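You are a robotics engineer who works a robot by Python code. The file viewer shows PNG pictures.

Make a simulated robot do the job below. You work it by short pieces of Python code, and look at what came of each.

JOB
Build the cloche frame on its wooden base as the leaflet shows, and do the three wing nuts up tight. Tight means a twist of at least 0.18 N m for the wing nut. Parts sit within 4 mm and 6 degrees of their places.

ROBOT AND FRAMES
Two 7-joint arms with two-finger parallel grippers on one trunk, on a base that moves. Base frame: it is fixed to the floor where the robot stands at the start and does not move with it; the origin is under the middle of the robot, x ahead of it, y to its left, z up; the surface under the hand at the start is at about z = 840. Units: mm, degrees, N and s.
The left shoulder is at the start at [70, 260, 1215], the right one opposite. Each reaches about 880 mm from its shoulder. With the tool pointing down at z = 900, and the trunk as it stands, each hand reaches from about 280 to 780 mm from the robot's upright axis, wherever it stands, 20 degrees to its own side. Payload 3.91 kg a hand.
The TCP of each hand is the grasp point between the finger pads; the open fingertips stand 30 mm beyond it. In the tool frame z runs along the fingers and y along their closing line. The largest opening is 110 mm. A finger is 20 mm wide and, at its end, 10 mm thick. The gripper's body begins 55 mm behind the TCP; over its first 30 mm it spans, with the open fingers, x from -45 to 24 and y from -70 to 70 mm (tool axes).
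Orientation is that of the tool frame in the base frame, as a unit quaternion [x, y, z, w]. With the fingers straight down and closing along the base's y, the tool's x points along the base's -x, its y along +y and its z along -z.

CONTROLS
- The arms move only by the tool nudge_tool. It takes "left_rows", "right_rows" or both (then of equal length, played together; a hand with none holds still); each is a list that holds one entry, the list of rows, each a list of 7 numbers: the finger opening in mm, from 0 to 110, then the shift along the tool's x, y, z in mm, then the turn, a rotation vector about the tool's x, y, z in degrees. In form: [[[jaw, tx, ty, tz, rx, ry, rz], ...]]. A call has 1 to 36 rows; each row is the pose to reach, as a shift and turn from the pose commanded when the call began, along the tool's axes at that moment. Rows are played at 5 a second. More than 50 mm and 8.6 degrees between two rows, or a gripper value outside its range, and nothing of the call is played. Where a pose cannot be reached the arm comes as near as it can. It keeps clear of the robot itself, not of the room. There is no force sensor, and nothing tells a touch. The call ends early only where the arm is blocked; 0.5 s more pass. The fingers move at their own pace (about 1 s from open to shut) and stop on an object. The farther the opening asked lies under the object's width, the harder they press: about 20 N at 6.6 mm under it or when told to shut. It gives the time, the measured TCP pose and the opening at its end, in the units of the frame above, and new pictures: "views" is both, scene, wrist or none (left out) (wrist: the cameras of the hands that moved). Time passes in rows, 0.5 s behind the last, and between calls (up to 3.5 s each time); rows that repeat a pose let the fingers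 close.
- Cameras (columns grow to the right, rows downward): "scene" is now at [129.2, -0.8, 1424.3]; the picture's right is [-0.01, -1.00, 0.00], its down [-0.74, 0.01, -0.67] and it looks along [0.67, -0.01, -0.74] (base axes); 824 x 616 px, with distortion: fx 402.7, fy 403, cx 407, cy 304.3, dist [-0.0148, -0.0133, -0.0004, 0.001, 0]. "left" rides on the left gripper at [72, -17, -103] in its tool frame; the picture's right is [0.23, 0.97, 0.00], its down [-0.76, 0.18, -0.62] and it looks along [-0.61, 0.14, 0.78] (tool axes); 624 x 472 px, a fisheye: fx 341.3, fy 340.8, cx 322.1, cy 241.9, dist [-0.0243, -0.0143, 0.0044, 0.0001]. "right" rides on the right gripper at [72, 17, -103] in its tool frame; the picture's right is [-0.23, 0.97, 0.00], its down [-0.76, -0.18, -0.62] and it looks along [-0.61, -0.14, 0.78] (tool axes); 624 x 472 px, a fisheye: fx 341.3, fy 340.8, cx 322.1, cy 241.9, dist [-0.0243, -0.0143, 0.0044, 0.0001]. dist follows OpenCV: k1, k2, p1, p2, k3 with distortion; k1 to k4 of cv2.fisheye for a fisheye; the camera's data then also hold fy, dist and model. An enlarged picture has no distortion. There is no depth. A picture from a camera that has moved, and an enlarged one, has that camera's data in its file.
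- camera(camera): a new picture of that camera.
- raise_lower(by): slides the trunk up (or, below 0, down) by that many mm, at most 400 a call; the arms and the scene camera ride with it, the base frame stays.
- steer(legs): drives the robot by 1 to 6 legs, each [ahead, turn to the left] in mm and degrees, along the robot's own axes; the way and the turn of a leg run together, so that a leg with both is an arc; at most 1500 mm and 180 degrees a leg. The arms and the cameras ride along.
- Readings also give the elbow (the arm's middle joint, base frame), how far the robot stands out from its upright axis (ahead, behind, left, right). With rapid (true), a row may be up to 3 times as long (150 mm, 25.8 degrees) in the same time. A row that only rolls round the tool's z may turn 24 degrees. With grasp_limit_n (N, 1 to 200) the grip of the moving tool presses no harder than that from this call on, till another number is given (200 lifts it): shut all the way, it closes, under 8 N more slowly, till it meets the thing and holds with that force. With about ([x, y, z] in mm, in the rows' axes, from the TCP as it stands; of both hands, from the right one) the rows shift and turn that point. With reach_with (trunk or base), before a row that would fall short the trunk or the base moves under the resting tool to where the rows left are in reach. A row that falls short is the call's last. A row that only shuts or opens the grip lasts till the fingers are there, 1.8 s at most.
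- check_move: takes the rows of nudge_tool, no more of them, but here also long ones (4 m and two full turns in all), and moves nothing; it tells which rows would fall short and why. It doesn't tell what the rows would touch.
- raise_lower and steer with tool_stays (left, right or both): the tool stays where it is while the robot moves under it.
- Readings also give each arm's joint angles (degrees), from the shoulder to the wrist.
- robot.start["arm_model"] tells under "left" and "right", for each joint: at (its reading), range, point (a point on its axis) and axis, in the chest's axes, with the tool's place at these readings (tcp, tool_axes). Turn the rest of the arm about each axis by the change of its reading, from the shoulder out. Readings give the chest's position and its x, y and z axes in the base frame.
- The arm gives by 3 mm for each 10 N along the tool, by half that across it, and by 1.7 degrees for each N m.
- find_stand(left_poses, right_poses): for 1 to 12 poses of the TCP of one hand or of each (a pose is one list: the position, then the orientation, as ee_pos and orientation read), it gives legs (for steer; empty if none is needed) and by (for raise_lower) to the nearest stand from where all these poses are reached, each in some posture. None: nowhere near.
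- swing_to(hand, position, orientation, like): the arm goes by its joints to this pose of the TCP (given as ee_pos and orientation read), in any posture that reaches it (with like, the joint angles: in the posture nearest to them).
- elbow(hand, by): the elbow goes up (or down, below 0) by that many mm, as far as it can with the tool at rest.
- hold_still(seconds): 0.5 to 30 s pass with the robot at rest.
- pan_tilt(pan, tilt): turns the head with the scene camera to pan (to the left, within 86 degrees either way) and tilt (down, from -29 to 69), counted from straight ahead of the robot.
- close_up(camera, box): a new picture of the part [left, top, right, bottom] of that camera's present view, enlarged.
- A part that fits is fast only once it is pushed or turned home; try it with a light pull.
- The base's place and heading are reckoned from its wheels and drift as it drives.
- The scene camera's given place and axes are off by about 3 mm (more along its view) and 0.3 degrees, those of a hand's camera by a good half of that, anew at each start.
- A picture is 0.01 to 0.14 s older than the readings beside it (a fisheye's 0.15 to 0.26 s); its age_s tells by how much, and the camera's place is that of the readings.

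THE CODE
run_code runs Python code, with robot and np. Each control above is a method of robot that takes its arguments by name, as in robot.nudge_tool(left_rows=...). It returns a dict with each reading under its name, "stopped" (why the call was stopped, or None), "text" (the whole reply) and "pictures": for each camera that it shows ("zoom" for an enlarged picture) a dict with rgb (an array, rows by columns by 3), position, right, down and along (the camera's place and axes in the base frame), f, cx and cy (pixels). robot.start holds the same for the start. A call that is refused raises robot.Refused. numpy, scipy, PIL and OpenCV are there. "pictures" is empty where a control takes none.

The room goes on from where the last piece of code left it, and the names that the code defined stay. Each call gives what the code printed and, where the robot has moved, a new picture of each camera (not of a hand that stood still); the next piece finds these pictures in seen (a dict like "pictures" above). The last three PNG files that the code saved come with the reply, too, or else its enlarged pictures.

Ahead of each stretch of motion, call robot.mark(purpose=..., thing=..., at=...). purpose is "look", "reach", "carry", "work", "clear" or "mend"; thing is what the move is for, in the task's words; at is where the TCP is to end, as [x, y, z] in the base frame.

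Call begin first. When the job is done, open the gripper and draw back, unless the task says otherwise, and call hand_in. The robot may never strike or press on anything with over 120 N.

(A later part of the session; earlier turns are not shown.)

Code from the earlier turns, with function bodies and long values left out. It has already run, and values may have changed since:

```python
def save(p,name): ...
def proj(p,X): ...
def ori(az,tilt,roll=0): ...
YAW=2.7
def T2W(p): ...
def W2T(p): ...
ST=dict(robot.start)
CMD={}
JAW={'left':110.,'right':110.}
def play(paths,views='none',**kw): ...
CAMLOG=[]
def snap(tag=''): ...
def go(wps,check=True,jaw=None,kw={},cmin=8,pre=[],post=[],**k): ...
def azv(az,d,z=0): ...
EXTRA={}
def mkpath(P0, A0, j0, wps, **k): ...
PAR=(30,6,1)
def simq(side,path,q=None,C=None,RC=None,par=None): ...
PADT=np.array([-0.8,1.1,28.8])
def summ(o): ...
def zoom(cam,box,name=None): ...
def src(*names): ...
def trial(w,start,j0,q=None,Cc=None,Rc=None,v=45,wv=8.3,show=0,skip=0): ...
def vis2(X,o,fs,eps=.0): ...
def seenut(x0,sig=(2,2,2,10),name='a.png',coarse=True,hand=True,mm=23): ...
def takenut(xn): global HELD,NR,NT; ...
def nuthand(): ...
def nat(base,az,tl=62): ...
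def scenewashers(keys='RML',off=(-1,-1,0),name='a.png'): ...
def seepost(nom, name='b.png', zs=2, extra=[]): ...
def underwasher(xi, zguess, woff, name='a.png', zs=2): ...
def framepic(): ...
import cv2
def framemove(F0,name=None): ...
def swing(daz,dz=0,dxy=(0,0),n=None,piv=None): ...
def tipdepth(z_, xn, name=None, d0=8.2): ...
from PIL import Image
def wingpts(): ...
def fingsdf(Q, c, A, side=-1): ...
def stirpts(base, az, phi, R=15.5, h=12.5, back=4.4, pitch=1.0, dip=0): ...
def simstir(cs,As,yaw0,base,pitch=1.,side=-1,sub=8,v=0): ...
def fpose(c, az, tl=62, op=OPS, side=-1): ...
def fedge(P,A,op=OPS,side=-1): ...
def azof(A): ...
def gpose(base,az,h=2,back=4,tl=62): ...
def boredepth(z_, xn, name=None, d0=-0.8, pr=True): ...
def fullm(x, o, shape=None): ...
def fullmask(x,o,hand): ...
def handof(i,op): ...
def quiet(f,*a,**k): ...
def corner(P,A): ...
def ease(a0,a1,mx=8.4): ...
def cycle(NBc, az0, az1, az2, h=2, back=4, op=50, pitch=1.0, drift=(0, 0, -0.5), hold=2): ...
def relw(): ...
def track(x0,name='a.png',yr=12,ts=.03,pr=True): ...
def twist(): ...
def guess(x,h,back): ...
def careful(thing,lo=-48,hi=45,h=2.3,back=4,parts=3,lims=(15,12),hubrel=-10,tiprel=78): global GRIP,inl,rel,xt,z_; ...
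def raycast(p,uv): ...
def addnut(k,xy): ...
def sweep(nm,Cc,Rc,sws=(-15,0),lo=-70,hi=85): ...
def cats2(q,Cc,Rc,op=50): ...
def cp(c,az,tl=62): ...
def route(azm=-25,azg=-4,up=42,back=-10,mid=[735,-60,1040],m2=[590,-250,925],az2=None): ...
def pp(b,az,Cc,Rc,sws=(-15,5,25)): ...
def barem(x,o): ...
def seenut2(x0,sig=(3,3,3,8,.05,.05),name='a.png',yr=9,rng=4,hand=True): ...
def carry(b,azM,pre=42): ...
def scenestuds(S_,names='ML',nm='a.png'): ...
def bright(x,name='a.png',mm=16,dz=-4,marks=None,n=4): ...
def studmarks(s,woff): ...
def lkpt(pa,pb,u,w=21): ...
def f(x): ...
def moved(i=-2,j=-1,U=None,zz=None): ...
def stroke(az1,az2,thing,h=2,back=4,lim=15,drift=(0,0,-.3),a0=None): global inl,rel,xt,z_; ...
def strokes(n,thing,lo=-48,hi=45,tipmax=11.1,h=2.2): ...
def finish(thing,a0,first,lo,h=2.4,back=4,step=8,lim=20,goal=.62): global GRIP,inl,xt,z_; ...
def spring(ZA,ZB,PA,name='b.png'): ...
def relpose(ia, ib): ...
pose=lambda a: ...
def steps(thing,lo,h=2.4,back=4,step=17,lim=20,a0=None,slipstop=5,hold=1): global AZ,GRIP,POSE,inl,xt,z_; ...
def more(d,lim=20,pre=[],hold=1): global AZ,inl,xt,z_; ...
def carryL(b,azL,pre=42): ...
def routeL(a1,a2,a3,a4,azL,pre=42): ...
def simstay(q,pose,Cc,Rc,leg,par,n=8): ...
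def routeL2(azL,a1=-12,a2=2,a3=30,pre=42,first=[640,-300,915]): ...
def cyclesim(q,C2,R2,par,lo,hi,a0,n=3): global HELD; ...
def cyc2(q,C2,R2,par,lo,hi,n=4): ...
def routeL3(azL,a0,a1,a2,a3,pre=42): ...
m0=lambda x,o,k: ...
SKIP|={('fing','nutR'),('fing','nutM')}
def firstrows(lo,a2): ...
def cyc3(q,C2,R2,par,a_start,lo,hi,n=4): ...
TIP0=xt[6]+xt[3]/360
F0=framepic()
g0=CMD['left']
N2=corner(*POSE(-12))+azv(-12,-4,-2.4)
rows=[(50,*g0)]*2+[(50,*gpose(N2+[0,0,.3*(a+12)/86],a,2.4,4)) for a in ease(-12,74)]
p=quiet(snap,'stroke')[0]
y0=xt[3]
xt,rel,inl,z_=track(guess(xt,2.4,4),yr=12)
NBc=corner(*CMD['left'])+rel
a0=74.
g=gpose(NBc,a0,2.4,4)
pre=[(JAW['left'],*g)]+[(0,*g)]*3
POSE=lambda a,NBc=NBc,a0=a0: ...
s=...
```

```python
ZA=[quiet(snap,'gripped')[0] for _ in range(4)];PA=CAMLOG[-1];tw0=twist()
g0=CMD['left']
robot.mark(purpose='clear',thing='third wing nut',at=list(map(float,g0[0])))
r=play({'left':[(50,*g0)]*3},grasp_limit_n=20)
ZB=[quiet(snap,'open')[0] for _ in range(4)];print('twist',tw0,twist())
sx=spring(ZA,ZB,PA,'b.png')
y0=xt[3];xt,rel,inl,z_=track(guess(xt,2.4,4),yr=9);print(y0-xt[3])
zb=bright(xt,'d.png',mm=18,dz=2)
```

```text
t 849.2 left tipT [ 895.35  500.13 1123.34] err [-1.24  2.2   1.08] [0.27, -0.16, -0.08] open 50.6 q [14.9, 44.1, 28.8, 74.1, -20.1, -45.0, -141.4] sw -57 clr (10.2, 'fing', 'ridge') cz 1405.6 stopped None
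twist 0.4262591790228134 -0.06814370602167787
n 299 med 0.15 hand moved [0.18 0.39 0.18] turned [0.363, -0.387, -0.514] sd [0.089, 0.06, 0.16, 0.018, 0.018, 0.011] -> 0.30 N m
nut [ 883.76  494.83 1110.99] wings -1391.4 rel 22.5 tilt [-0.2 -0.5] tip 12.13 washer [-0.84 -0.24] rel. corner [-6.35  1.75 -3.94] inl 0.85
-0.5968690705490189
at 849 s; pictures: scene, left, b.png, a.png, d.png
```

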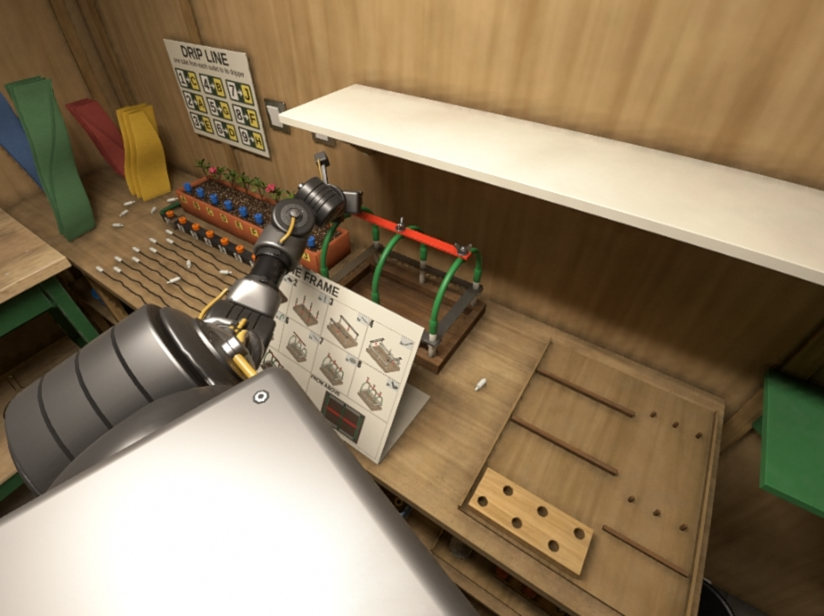

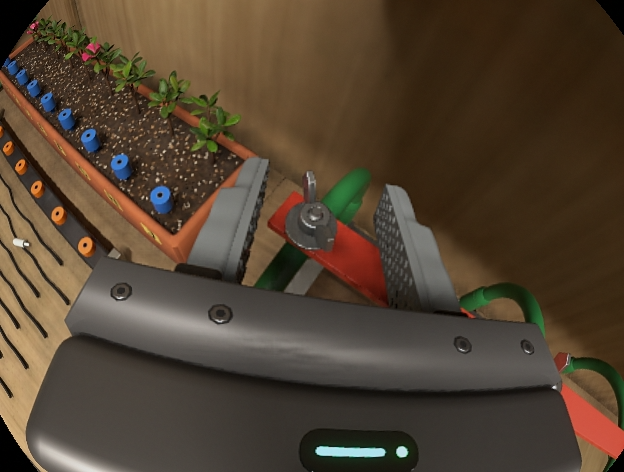

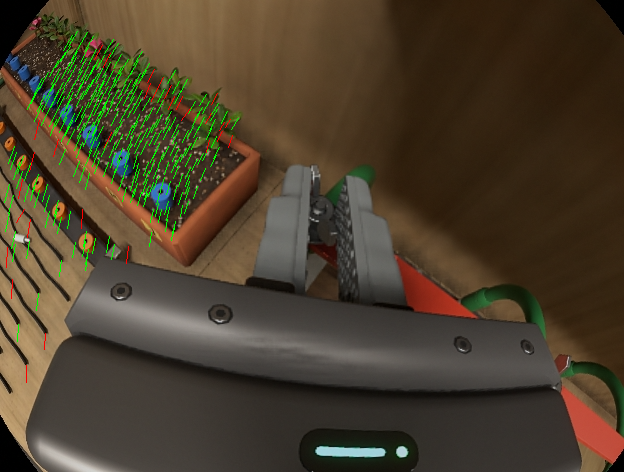

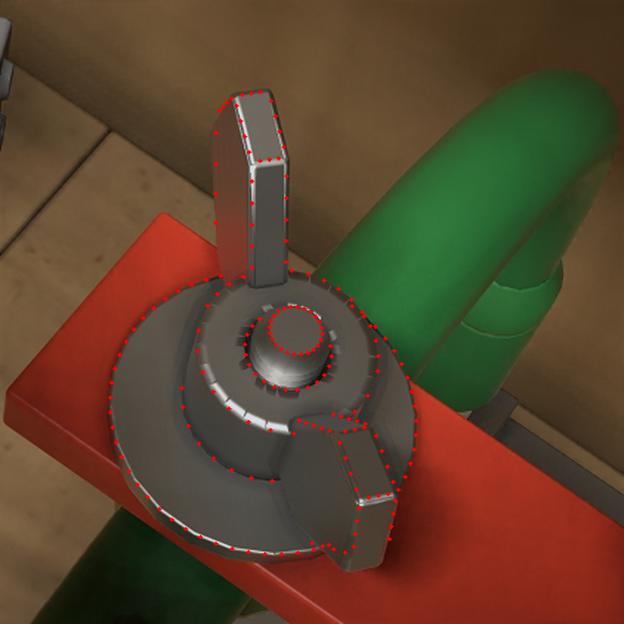

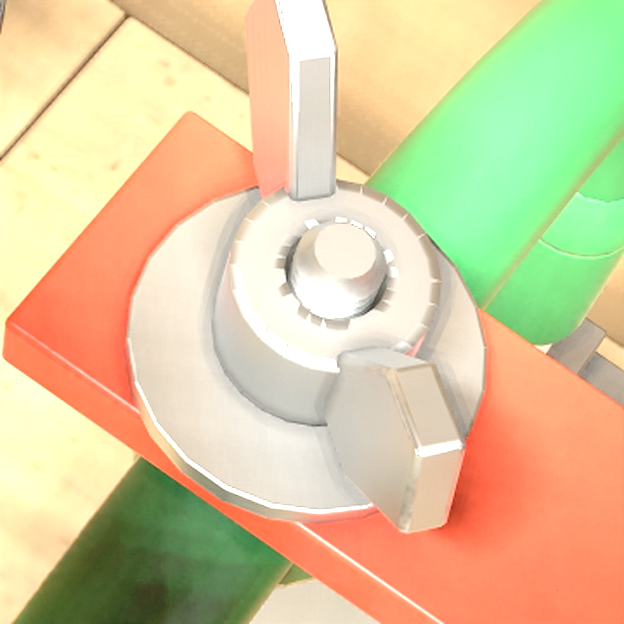

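```python
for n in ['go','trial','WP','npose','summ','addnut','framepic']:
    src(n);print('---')
print(CMD['left'][0],W2T(np.array(ST['right_ee_pos'])) if 'right_ee_pos' in ST else ST.keys())
print(ST['text'] if 'text' in ST else '')
```

```text
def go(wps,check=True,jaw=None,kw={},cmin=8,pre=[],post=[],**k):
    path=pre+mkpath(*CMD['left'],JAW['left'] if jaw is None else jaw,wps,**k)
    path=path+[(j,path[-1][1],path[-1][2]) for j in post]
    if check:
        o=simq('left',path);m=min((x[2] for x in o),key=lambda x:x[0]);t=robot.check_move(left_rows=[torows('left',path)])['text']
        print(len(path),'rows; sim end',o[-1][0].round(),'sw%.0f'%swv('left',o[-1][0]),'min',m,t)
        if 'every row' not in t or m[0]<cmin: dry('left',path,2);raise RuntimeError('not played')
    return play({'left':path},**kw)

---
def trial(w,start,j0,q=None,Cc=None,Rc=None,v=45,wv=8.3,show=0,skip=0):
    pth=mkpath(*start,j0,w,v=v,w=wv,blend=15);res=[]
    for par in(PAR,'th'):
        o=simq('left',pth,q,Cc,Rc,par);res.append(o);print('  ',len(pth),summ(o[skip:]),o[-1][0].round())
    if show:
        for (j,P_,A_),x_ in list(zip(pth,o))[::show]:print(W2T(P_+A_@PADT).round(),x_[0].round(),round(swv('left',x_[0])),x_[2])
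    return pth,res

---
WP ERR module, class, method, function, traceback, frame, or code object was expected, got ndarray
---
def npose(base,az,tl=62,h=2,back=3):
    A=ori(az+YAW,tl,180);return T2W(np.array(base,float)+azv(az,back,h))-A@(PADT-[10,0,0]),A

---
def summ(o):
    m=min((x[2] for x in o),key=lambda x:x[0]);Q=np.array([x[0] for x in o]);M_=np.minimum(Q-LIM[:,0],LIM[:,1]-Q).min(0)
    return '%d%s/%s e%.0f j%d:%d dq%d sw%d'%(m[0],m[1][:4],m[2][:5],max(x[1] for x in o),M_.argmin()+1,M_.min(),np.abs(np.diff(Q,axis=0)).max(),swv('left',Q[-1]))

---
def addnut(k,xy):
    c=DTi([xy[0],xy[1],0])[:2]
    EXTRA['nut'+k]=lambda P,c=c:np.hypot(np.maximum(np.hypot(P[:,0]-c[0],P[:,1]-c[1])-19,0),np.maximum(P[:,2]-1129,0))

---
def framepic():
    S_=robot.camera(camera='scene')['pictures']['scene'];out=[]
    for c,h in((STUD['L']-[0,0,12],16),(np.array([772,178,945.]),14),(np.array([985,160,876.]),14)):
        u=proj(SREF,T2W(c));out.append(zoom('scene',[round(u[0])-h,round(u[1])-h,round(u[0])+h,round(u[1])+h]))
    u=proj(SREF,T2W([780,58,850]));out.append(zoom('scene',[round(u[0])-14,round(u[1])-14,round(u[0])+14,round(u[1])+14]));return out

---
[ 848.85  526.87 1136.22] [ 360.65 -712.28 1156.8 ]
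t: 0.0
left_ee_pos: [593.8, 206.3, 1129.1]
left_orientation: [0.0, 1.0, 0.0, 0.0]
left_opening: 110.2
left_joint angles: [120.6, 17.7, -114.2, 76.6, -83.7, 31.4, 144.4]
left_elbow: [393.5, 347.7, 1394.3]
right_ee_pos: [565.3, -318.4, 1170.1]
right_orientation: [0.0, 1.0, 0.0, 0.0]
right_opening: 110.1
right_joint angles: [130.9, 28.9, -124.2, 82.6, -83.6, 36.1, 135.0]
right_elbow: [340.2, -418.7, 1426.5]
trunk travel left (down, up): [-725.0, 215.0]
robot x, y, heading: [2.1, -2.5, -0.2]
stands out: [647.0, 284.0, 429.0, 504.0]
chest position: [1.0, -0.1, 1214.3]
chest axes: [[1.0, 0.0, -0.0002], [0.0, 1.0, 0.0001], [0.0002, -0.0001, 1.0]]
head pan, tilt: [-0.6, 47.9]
at 849 s; pictures: none, as the robot has not moved
```

```python
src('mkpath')
addnut('L',(884.5,494.8));print(SKIP,list(EXTRA))
def TP(p,az,tl=62):
    A=ori(az+YAW,tl,180);return T2W(np.array(p,float))-A@PADT,A
P0,A0=CMD['left'];tip=W2T(P0+A0@PADT);print(tip,azof(A0))
cands={
'a':[(50,*TP(tip+azv(26,-50,8),26)),(70,*TP([760,490,1175],22)),(90,*TP([640,540,1260],15,55))],
'b':[(50,*TP(tip+azv(26,-50,8),26)),(70,*TP([760,500,1175],26)),(90,*TP([620,600,1280],30,55))],
'c':[(50,*TP(tip+azv(26,-50,8),26)),(70,*TP([770,490,1170],26)),(90,*TP([650,560,1270],30,62))]}
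for k,w in cands.items():
    print(k)
    try:pth,res=trial(w,CMD['left'],50,show=2 if k=='a' else 0)
    except Exception as e:print('ERR',e)
```

```text
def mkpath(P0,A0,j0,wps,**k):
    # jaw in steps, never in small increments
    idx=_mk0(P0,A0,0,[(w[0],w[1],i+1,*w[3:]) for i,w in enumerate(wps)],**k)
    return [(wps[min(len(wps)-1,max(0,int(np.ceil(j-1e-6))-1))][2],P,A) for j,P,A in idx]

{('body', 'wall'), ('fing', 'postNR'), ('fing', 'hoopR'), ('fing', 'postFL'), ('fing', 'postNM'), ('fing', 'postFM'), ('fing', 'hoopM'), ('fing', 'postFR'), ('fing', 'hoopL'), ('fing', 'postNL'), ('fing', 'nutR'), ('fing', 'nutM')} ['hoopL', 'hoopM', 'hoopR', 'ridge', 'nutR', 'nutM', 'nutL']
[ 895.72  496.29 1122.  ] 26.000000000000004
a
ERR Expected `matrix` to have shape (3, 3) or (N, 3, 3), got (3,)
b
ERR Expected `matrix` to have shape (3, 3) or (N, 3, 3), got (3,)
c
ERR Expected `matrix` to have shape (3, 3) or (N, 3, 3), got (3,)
at 849 s; pictures: none, as the robot has not moved
```

```python
cands={
'a':[(*TP(tip+azv(26,-50,8),26),50),(*TP([760,490,1175],22),50),(*TP([640,540,1260],15,55),100)],
'b':[(*TP(tip+azv(26,-50,8),26),50),(*TP([760,500,1175],26),50),(*TP([620,600,1280],30,55),100)],
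'c':[(*TP(tip+azv(26,-50,8),26),50),(*TP([770,490,1170],26),50),(*TP([650,560,1270],30,62),100)]}
for k,w in cands.items():
    print(k)
    try:pth,res=trial(w,CMD['left'],50,show=1 if k=='a' else 0,skip=2)
    except Exception as e:print('ERR',e)
```

```text
a
   9 52fing/nutL e0 j5:2 dq17 sw-36 [-39.  56.  90. 105. -82. -24. -91.]
   9 52fing/nutL e0 j5:1 dq18 sw-37 [-38.  56.  90. 105. -83. -25. -91.]
[ 883.  490. 1124.] [  12.   44.   30.   78.  -21.  -47. -139.] -56 (3.5, 'fing', 'nutL')
[ 855.  478. 1130.] [   7.   43.   34.   87.  -25.  -51. -135.] -55 (13.8, 'fing', 'ridge')
[ 815.  480. 1148.] [   2.   42.   44.   95.  -37.  -52. -129.] -55 (52.0, 'fing', 'nutL')
[ 775.  487. 1167.] [  -1.   41.   54.  100.  -52.  -52. -121.] -57 (60.7, 'body', 'leaf')
[ 739.  499. 1190.] [  -3.   43.   64.  103.  -71.  -50. -111.] -59 (59.5, 'cam', 'brk')
[ 704.  513. 1215.] [ -12.   50.   71.  105.  -80.  -42. -100.] -51 (59.4, 'cam', 'brk')
[ 669.  528. 1239.] [-25.  54.  80. 105. -82. -33. -93.] -43 (68.9, 'cam', 'brk')
[ 648.  537. 1254.] [-35.  56.  87. 105. -83. -27. -91.] -39 (80.5, 'cam', 'brk')
[ 640.  540. 1260.] [-38.  56.  90. 105. -83. -25. -91.] -37 (85.1, 'cam', 'brk')
b
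   10 49fing/nutL e0 j5:1 dq16 sw-35 [-43.  59.  95. 101. -83. -34. -83.]
   10 49fing/nutL e0 j5:0 dq16 sw-36 [-42.  59.  95. 101. -84. -35. -83.]
c
   9 51fing/nutL e0 j5:2 dq15 sw-45 [-25.  54.  83. 110. -82. -44. -85.]
   9 51fing/nutL e0 j5:3 dq14 sw-43 [-27.  54.  83. 110. -81. -44. -85.]
at 849 s; pictures: none, as the robot has not moved
```

```python
cands={}
for k,(p_,az_,tl_) in {'a':([690,470,1235],5,45),'b':([690,500,1240],10,40),'c':([700,520,1240],0,45),'d':([690,440,1240],10,40)}.items():
    cands[k]=[(*TP(tip+azv(26,-50,8),26),50),(*TP([765,478,1170],22,60),50),(*TP(p_,az_,tl_),100)]
    print(k)
    pth,res=trial(cands[k],CMD['left'],50,skip=2)
    P,A=pth[-1][1:];C=P+A@np.array([72,-17,-103.]);Rc=np.array([[.23,.97,0],[-.76,.18,-.62],[-.61,.14,.78]])
    out=[]
    for nm,c in(('NL',[778,497,960]),('FL',[990,490,960]),('NM',[775,337,960]),('NR',[772,178,960]),('nutL',[885,495,1120]),('nutR',[878,176,1120])):
        v=Rc@(A.T@(T2W(np.array(c,float))-C));th=np.arccos(v[2]/np.linalg.norm(v));u=341*th*v[:2]/np.linalg.norm(v[:2])+[322,242];out.append((nm,u.round()))
    print(out)
```

```text
a
   8 54cam/shelf e0 j5:1 dq22 sw-24 [-40.  66.  78. 104. -83. -19. -85.]
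   8 54cam/shelf e0 j5:0 dq23 sw-25 [-39.  66.  78. 104. -84. -19. -85.]
[('NL', array([284., 174.])), ('FL', array([329.,  50.])), ('NM', array([399., 211.])), ('NR', array([492., 244.])), ('nutL', array([329.,  30.])), ('nutR', array([575., 149.]))]
b
   9 43fing/ridge e0 j5:0 dq21 sw-18 [-49.  72.  83.  96. -84. -18. -81.]
   9 43fing/ridge e0 j5:0 dq21 sw-18 [-49.  72.  83.  96. -84. -18. -81.]
[('NL', array([316., 164.])), ('FL', array([370.,  43.])), ('NM', array([423., 211.])), ('NR', array([507., 252.])), ('nutL', array([379.,  31.])), ('nutR', array([599., 174.]))]
c
   9 43cam/brk e0 j5:1 dq20 sw-26 [ -37.   69.   79.   86.  -83.  -14. -103.]
   9 43cam/brk e0 j5:0 dq21 sw-27 [ -36.   69.   79.   86.  -84.  -15. -103.]
[('NL', array([314., 190.])), ('FL', array([343.,  61.])), ('NM', array([426., 216.])), ('NR', array([511., 239.])), ('nutL', array([359.,  49.])), ('nutR', array([587., 147.]))]
d
   9 43fing/ridge e0 j5:0 dq26 sw-13 [-54.  73.  83. 109. -84. -19. -66.]
   9 43fing/ridge e0 j5:0 dq24 sw-13 [-54.  73.  83. 109. -84. -19. -66.]
[('NL', array([273., 148.])), ('FL', array([333.,  28.])), ('NM', array([385., 195.])), ('NR', array([478., 239.])), ('nutL', array([321.,   8.])), ('nutR', array([572., 152.]))]
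at 849 s; pictures: none, as the robot has not moved
```

```python
import itertools
best=[]
for p_,az_,tl_ in itertools.product(([720,500,1195],[720,540,1200],[700,560,1200],[730,460,1195],[690,600,1200]),(-5,10,26),(50,62)):
    w=[(*TP(tip+azv(26,-50,8),26),50),(*TP(p_,az_,tl_),100)]
    pth=mkpath(*CMD['left'],50,w,v=45,w=8.3,blend=15);o=simq('left',pth,None,None,None,PAR)
    print(p_,az_,tl_,len(pth),summ(o[2:]),o[-1][0].round())
```

```text
[720, 500, 1195] -5 50 8 32fing/ridge e0 j5:1 dq20 sw-38 [ -18.   61.   68.   85.  -82.  -19. -116.]
[720, 500, 1195] -5 62 7 44fing/ridge e0 j5:6 dq17 sw-49 [ -14.   51.   73.   88.  -77.  -17. -126.]
[720, 500, 1195] 10 50 7 39fing/ridge e0 j5:1 dq24 sw-41 [-15.  57.  65.  96. -82. -33. -99.]
[720, 500, 1195] 10 62 7 39fing/ridge e0 j5:10 dq16 sw-54 [ -10.   46.   70.  100.  -73.  -34. -115.]
[720, 500, 1195] 26 50 7 37fing/ridge e0 j5:1 dq26 sw-35 [-15.  59.  58. 103. -82. -47. -78.]
[720, 500, 1195] 26 62 7 37fing/ridge e0 j5:12 dq15 sw-60 [  -3.   41.   65.  108.  -71.  -55. -107.]
[720, 540, 1200] -5 50 8 28cam/brk e0 j5:1 dq19 sw-38 [ -16.   64.   70.   73.  -83.  -17. -125.]
[720, 540, 1200] -5 62 7 40cam/brk e0 j5:6 dq16 sw-48 [ -14.   55.   75.   77.  -77.  -14. -133.]
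[720, 540, 1200] 10 50 7 32cam/brk e0 j5:1 dq21 sw-44 [ -12.   59.   69.   86.  -83.  -33. -109.]
[720, 540, 1200] 10 62 7 43fing/ridge e0 j5:11 dq15 sw-54 [ -10.   49.   73.   92.  -72.  -31. -121.]
[720, 540, 1200] 26 50 7 37cam/brk e0 j5:0 dq22 sw-43 [-10.  58.  63.  94. -82. -47. -90.]
[720, 540, 1200] 26 62 7 40fing/ridge e0 j5:16 dq12 sw-60 [  -4.   43.   68.  101.  -68.  -52. -114.]
[700, 560, 1200] -5 50 8 31cam/brk e0 j5:1 dq19 sw-36 [ -22.   64.   75.   71.  -83.  -15. -128.]
[700, 560, 1200] -5 62 8 37fing/ridge e0 j5:6 dq15 sw-45 [ -19.   56.   79.   74.  -77.  -11. -135.]
[700, 560, 1200] 10 50 8 33cam/brk e0 j5:1 dq19 sw-44 [ -16.   59.   74.   84.  -83.  -30. -112.]
[700, 560, 1200] 10 62 8 35fing/ridge e0 j5:11 dq13 sw-52 [ -15.   49.   77.   90.  -73.  -28. -122.]
[700, 560, 1200] 26 50 8 33fing/ridge e0 j5:1 dq18 sw-44 [-13.  57.  68.  93. -83. -46. -94.]
[700, 560, 1200] 26 62 8 33fing/ridge e0 j5:15 dq10 sw-59 [  -8.   44.   73.  100.  -68.  -48. -114.]
[730, 460, 1195] -5 50 8 31fing/ridge e0 j5:1 dq21 sw-37 [ -16.   59.   64.   93.  -82.  -21. -108.]
[730, 460, 1195] -5 62 7 43fing/ridge e0 j5:7 dq18 sw-50 [ -11.   49.   69.   96.  -77.  -21. -120.]
[730, 460, 1195] 10 50 7 35fing/ridge e0 j5:2 dq26 sw-37 [-14.  58.  60. 103. -82. -35. -90.]
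[730, 460, 1195] 10 62 7 35fing/ridge e0 j5:9 dq17 sw-53 [  -8.   44.   66.  107.  -74.  -38. -109.]
[730, 460, 1195] 26 50 7 33fing/ridge e0 j5:1 dq36 sw-26 [-17.  63.  51. 108. -82. -47. -65.]
[730, 460, 1195] 26 62 7 33fing/ridge e0 j5:8 dq17 sw-60 [   0.   39.   61.  113.  -76.  -60. -100.]
[690, 600, 1200] -5 50 9 28cam/brk e0 j5:0 dq17 sw-34 [ -23.   68.   79.   57.  -83.  -14. -138.]
[690, 600, 1200] -5 62 9 31fing/ridge e0 j5:7 dq14 sw-40 [ -23.   60.   82.   62.  -77.   -6. -143.]
[690, 600, 1200] 10 50 9 29cam/brk e0 j5:1 dq15 sw-47 [ -15.   60.   78.   74.  -83.  -31. -122.]
[690, 600, 1200] 10 62 9 30fing/ridge e0 j5:12 dq12 sw-51 [ -17.   52.   81.   81.  -71.  -24. -129.]
[690, 600, 1200] 26 50 8 32cam/brk e0 j5:1 dq15 sw-53 [  -8.   56.   74.   85.  -83.  -48. -106.]
[690, 600, 1200] 26 62 8 38fing/ridge e0 j5:17 dq10 sw-58 [ -10.   46.   76.   93.  -66.  -44. -121.]
at 849 s; pictures: none, as the robot has not moved
```

```python
w=[(*TP(tip+azv(26,-50,8),26),50),(*TP([700,560,1205],10,62),100)]
robot.mark(purpose='clear',thing='cloche frame',at=list(map(float,w[-1][0])))
r=go(w,cmin=3,v=40,w=8.3,blend=15,post=[100],kw={'grasp_limit_n':200})
p=quiet(snap,'clear')[0];save(p,'c.png')
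S_=robot.camera(camera='scene')['pictures']['scene']
z1=zoom('scene',[310,190,500,380]);save(z1,'a.png')
print(r['text'][:900])
```

```text
10 rows; sim end [ -16.   50.   77.   90.  -72.  -27. -121.] sw-51 min (3.5, 'fing', 'nutL') every row is in reach
t 852.2 left tipT [ 699.8   562.47 1205.82] err [-1.41  1.05  0.67] [0.03, -0.0, 0.18] open 99.5 q [-17.7, 50.0, 76.9, 90.5, -70.8, -26.3, -120.3] sw -50 clr (59.4, 'cam', 'brk') cz 1405.9 stopped None
t: 852.2
left_ee_pos: [646.7, 588.9, 1219.9]
left_orientation: [0.852, 0.096, 0.512, -0.058]
left_opening: 99.5
left_joint angles: [-17.7, 50.0, 76.9, 90.5, -70.8, -26.3, -120.3]
left_elbow: [275.1, 425.8, 1196.3]
right_ee_pos: [394.0, -694.5, 1156.8]
right_orientation: [0.123, 0.992, 0.0, 0.001]
right_opening: 110.1
right_joint angles: [127.6, 69.3, -136.8, 116.9, -74.6, 6.2, 133.2]
right_elbow: [177.0, -762.9, 1483.8]
left joints allow a turn about the tool's z of: [70.0, -300.0]
trunk travel left (down, up): [-917.0, 23.0]
robot x, y, heading: [125.7, -122.0, -14.2]
stands out: [454.0, 284.0, 886.0, 686.0]
chest position: [126.2, -124.1, 1405.9]
chest axes: [[0.9697, -0.2443, -0.0002], [0.2443, 0.9697, 0.0], [0.0002, 0.0, 1.0]]
head pan, tilt: [50.0, 44.1]
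at 852 s; pictures: scene, left, c.png, a.png
```

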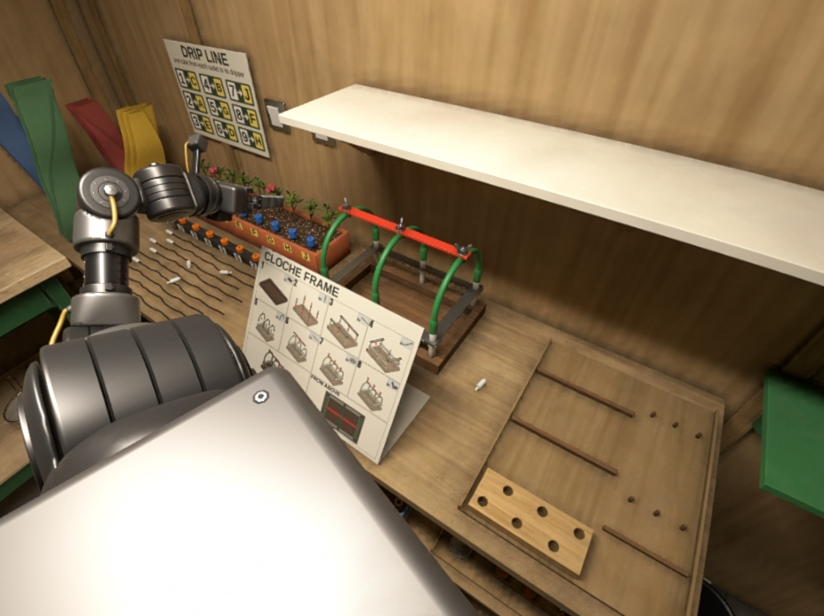

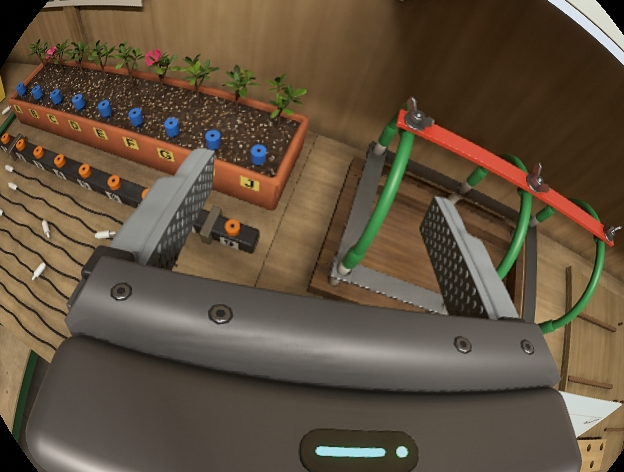

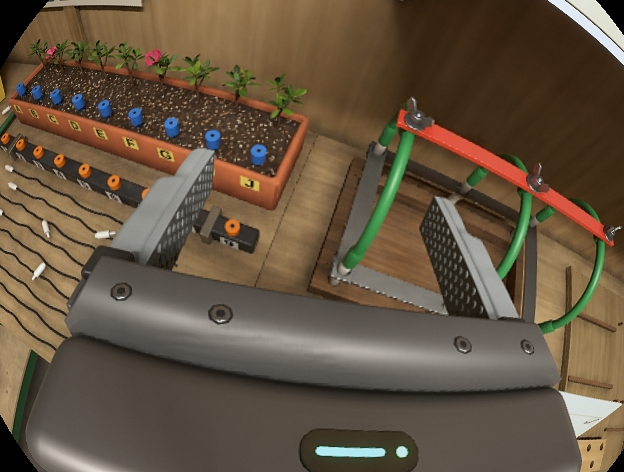

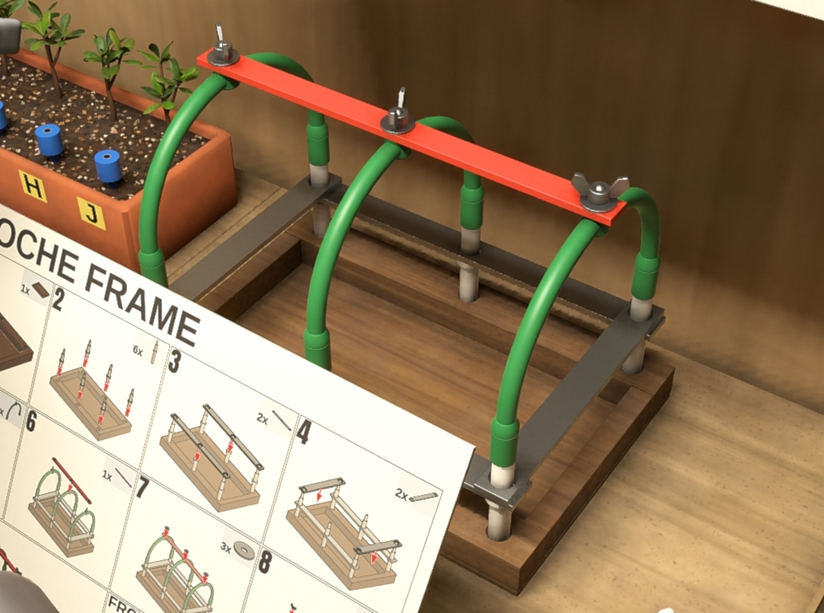

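```python
def tile(zs,name,n=3,sz=(460,400)):
    ims=[]
    for z in zs:
        a=z['rgb'];h,w=a.shape[:2];s=min(h,w);a=a[(h-s)//2:(h+s)//2,(w-s)//2:(w+s)//2]
        a=(np.clip(a/255.*1.15,0,1)**.8*255).astype(np.uint8);ims.append(np.array(Image.fromarray(a).resize((460,460))))
    while len(ims)%n:ims.append(np.zeros_like(ims[0]))
    Image.fromarray(np.vstack([np.hstack(ims[i:i+n]) for i in range(0,len(ims),n)])).save(name)
def sz(c,h):
    u=proj(S_,T2W(np.array(c,float)));return zoom('scene',[u[0]-h,u[1]-h,u[0]+h,u[1]+h])
def hz(u,h):return zoom('left',[u[0]-h,u[1]-h,u[0]+h,u[1]+h])
zs=[sz([884.8,495,1112],12),sz([880.5,335,1112],13),sz([878,176,1112],14),hz((416,120),26),hz((537,183),22),hz((606,234),17)]
tile(zs,'a.png')
zs=[sz([990,490,940],16),sz([987,330,940],17),sz([984,170,940],18),hz((345,268),26),hz((382,146),22),sz([772,180,940],20)]
tile(zs,'b.png')
save(zoom('scene',[255,330,425,470]),'d.png')
print(framemove(F0,'f.png') if False else '')
```

```text
at 852 s; pictures: a.png, b.png, d.png
```

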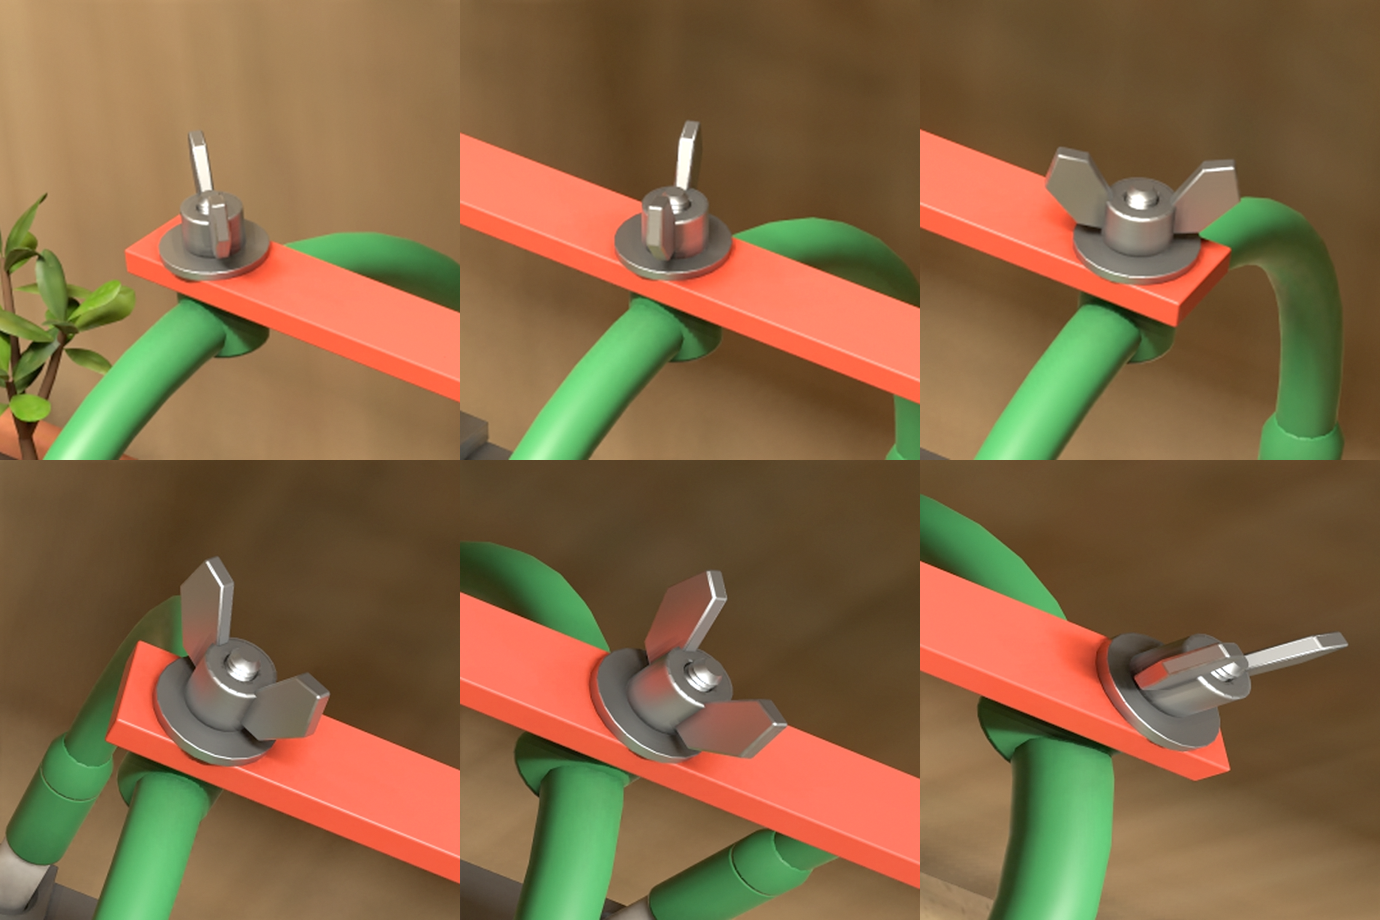

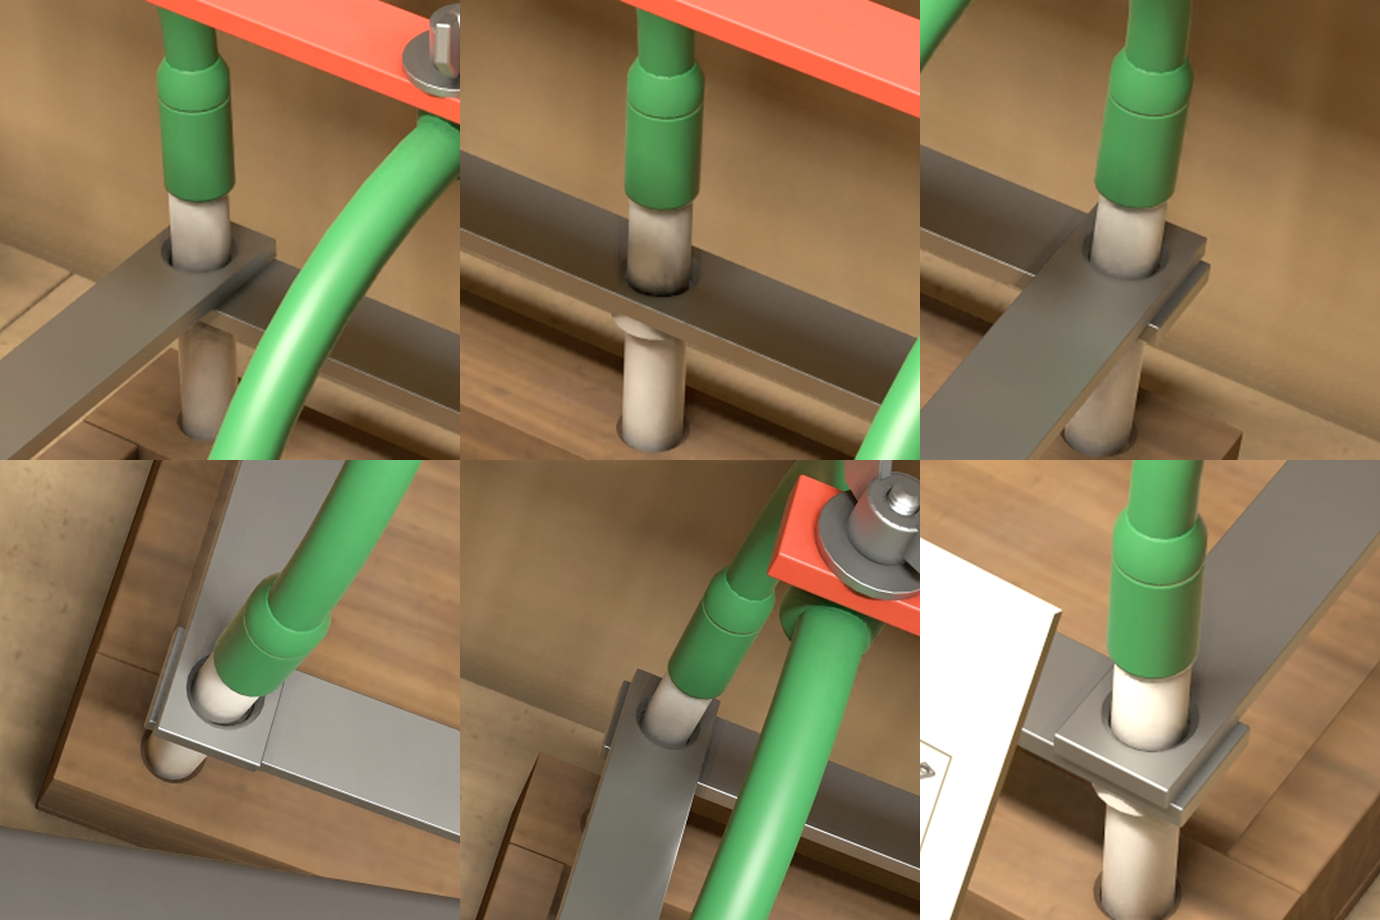

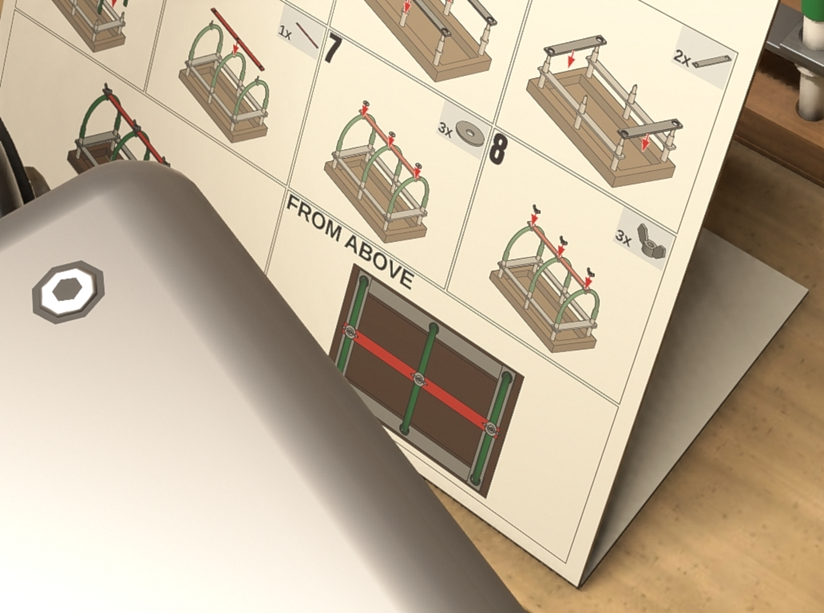

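```python
zs=[]
for c in ([778.5,499,985],[775,339,985],[772,180,985]):
    z=sz(c,14);a=z['rgb'].copy()
    for zz in (975,985,995):
        pts=[proj(z,T2W(np.array([c[0]+11*np.cos(t),c[1]+11*np.sin(t),zz]))) for t in np.radians(np.arange(120,310,15))]
        for u in pts:cv2.circle(a,(int(u[0]),int(u[1])),2,(255,0,0),-1)
    zs.append({'rgb':a})
tile(zs,'a.png')
print(framemove(F0,'f.png'))
```

```text
shift in scene picture, mm (right,down): L washer [ 3.64 -5.58] near right post [ 0.09 -0.78] base corner [ 0.1  -0.92] fixed ref [ 0.19 -0.58]
None
at 852 s; pictures: f2.png, f3.png, f.png
```

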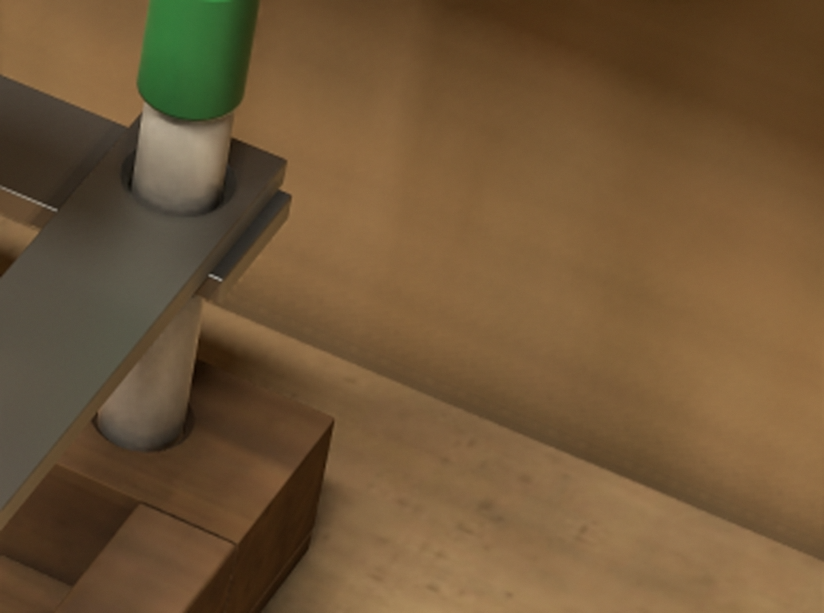

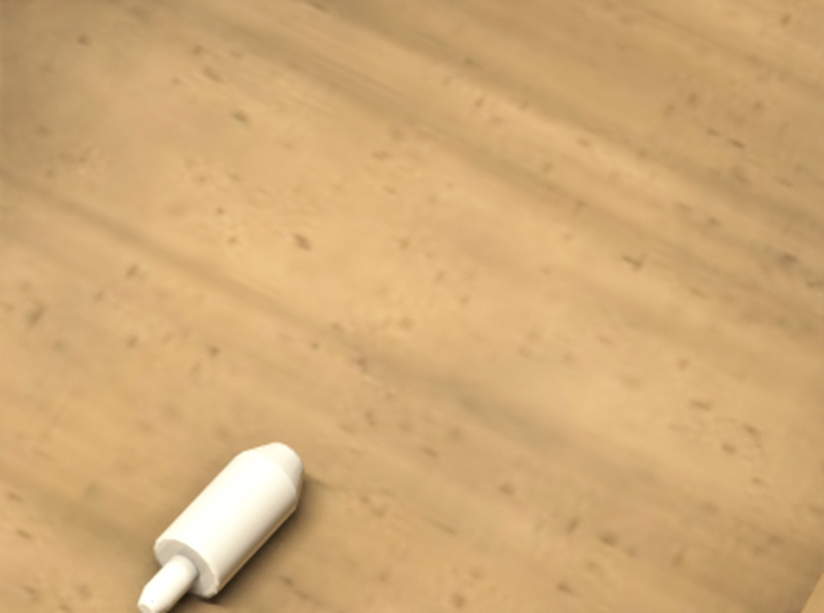

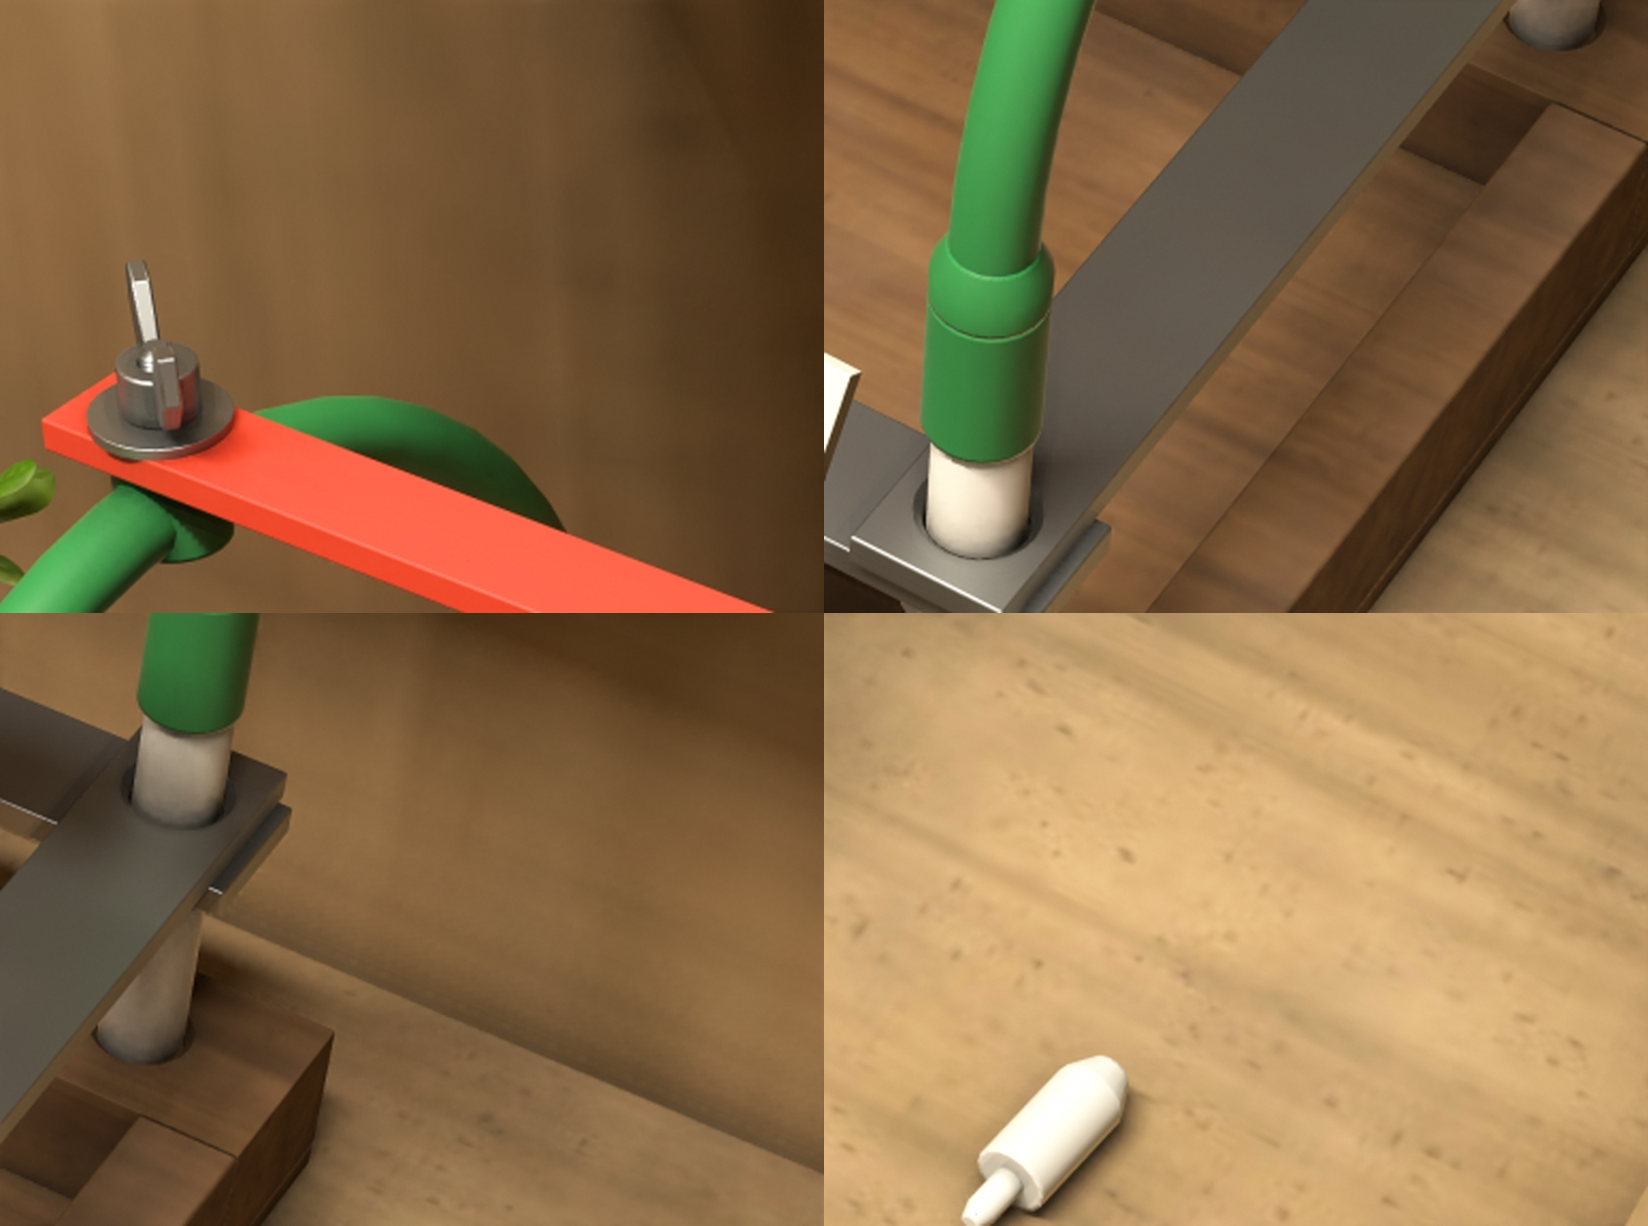

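```python
tile(zs,'g.png')
```

```text
at 852 s; pictures: g.png
```

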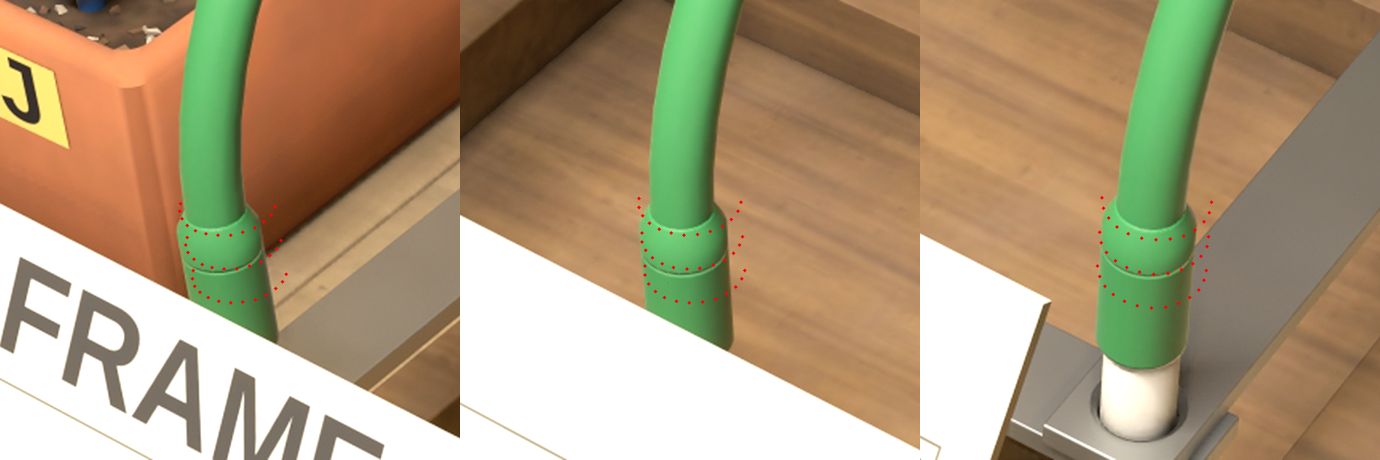

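Request:
hand_in()

```text
Handed in.
```

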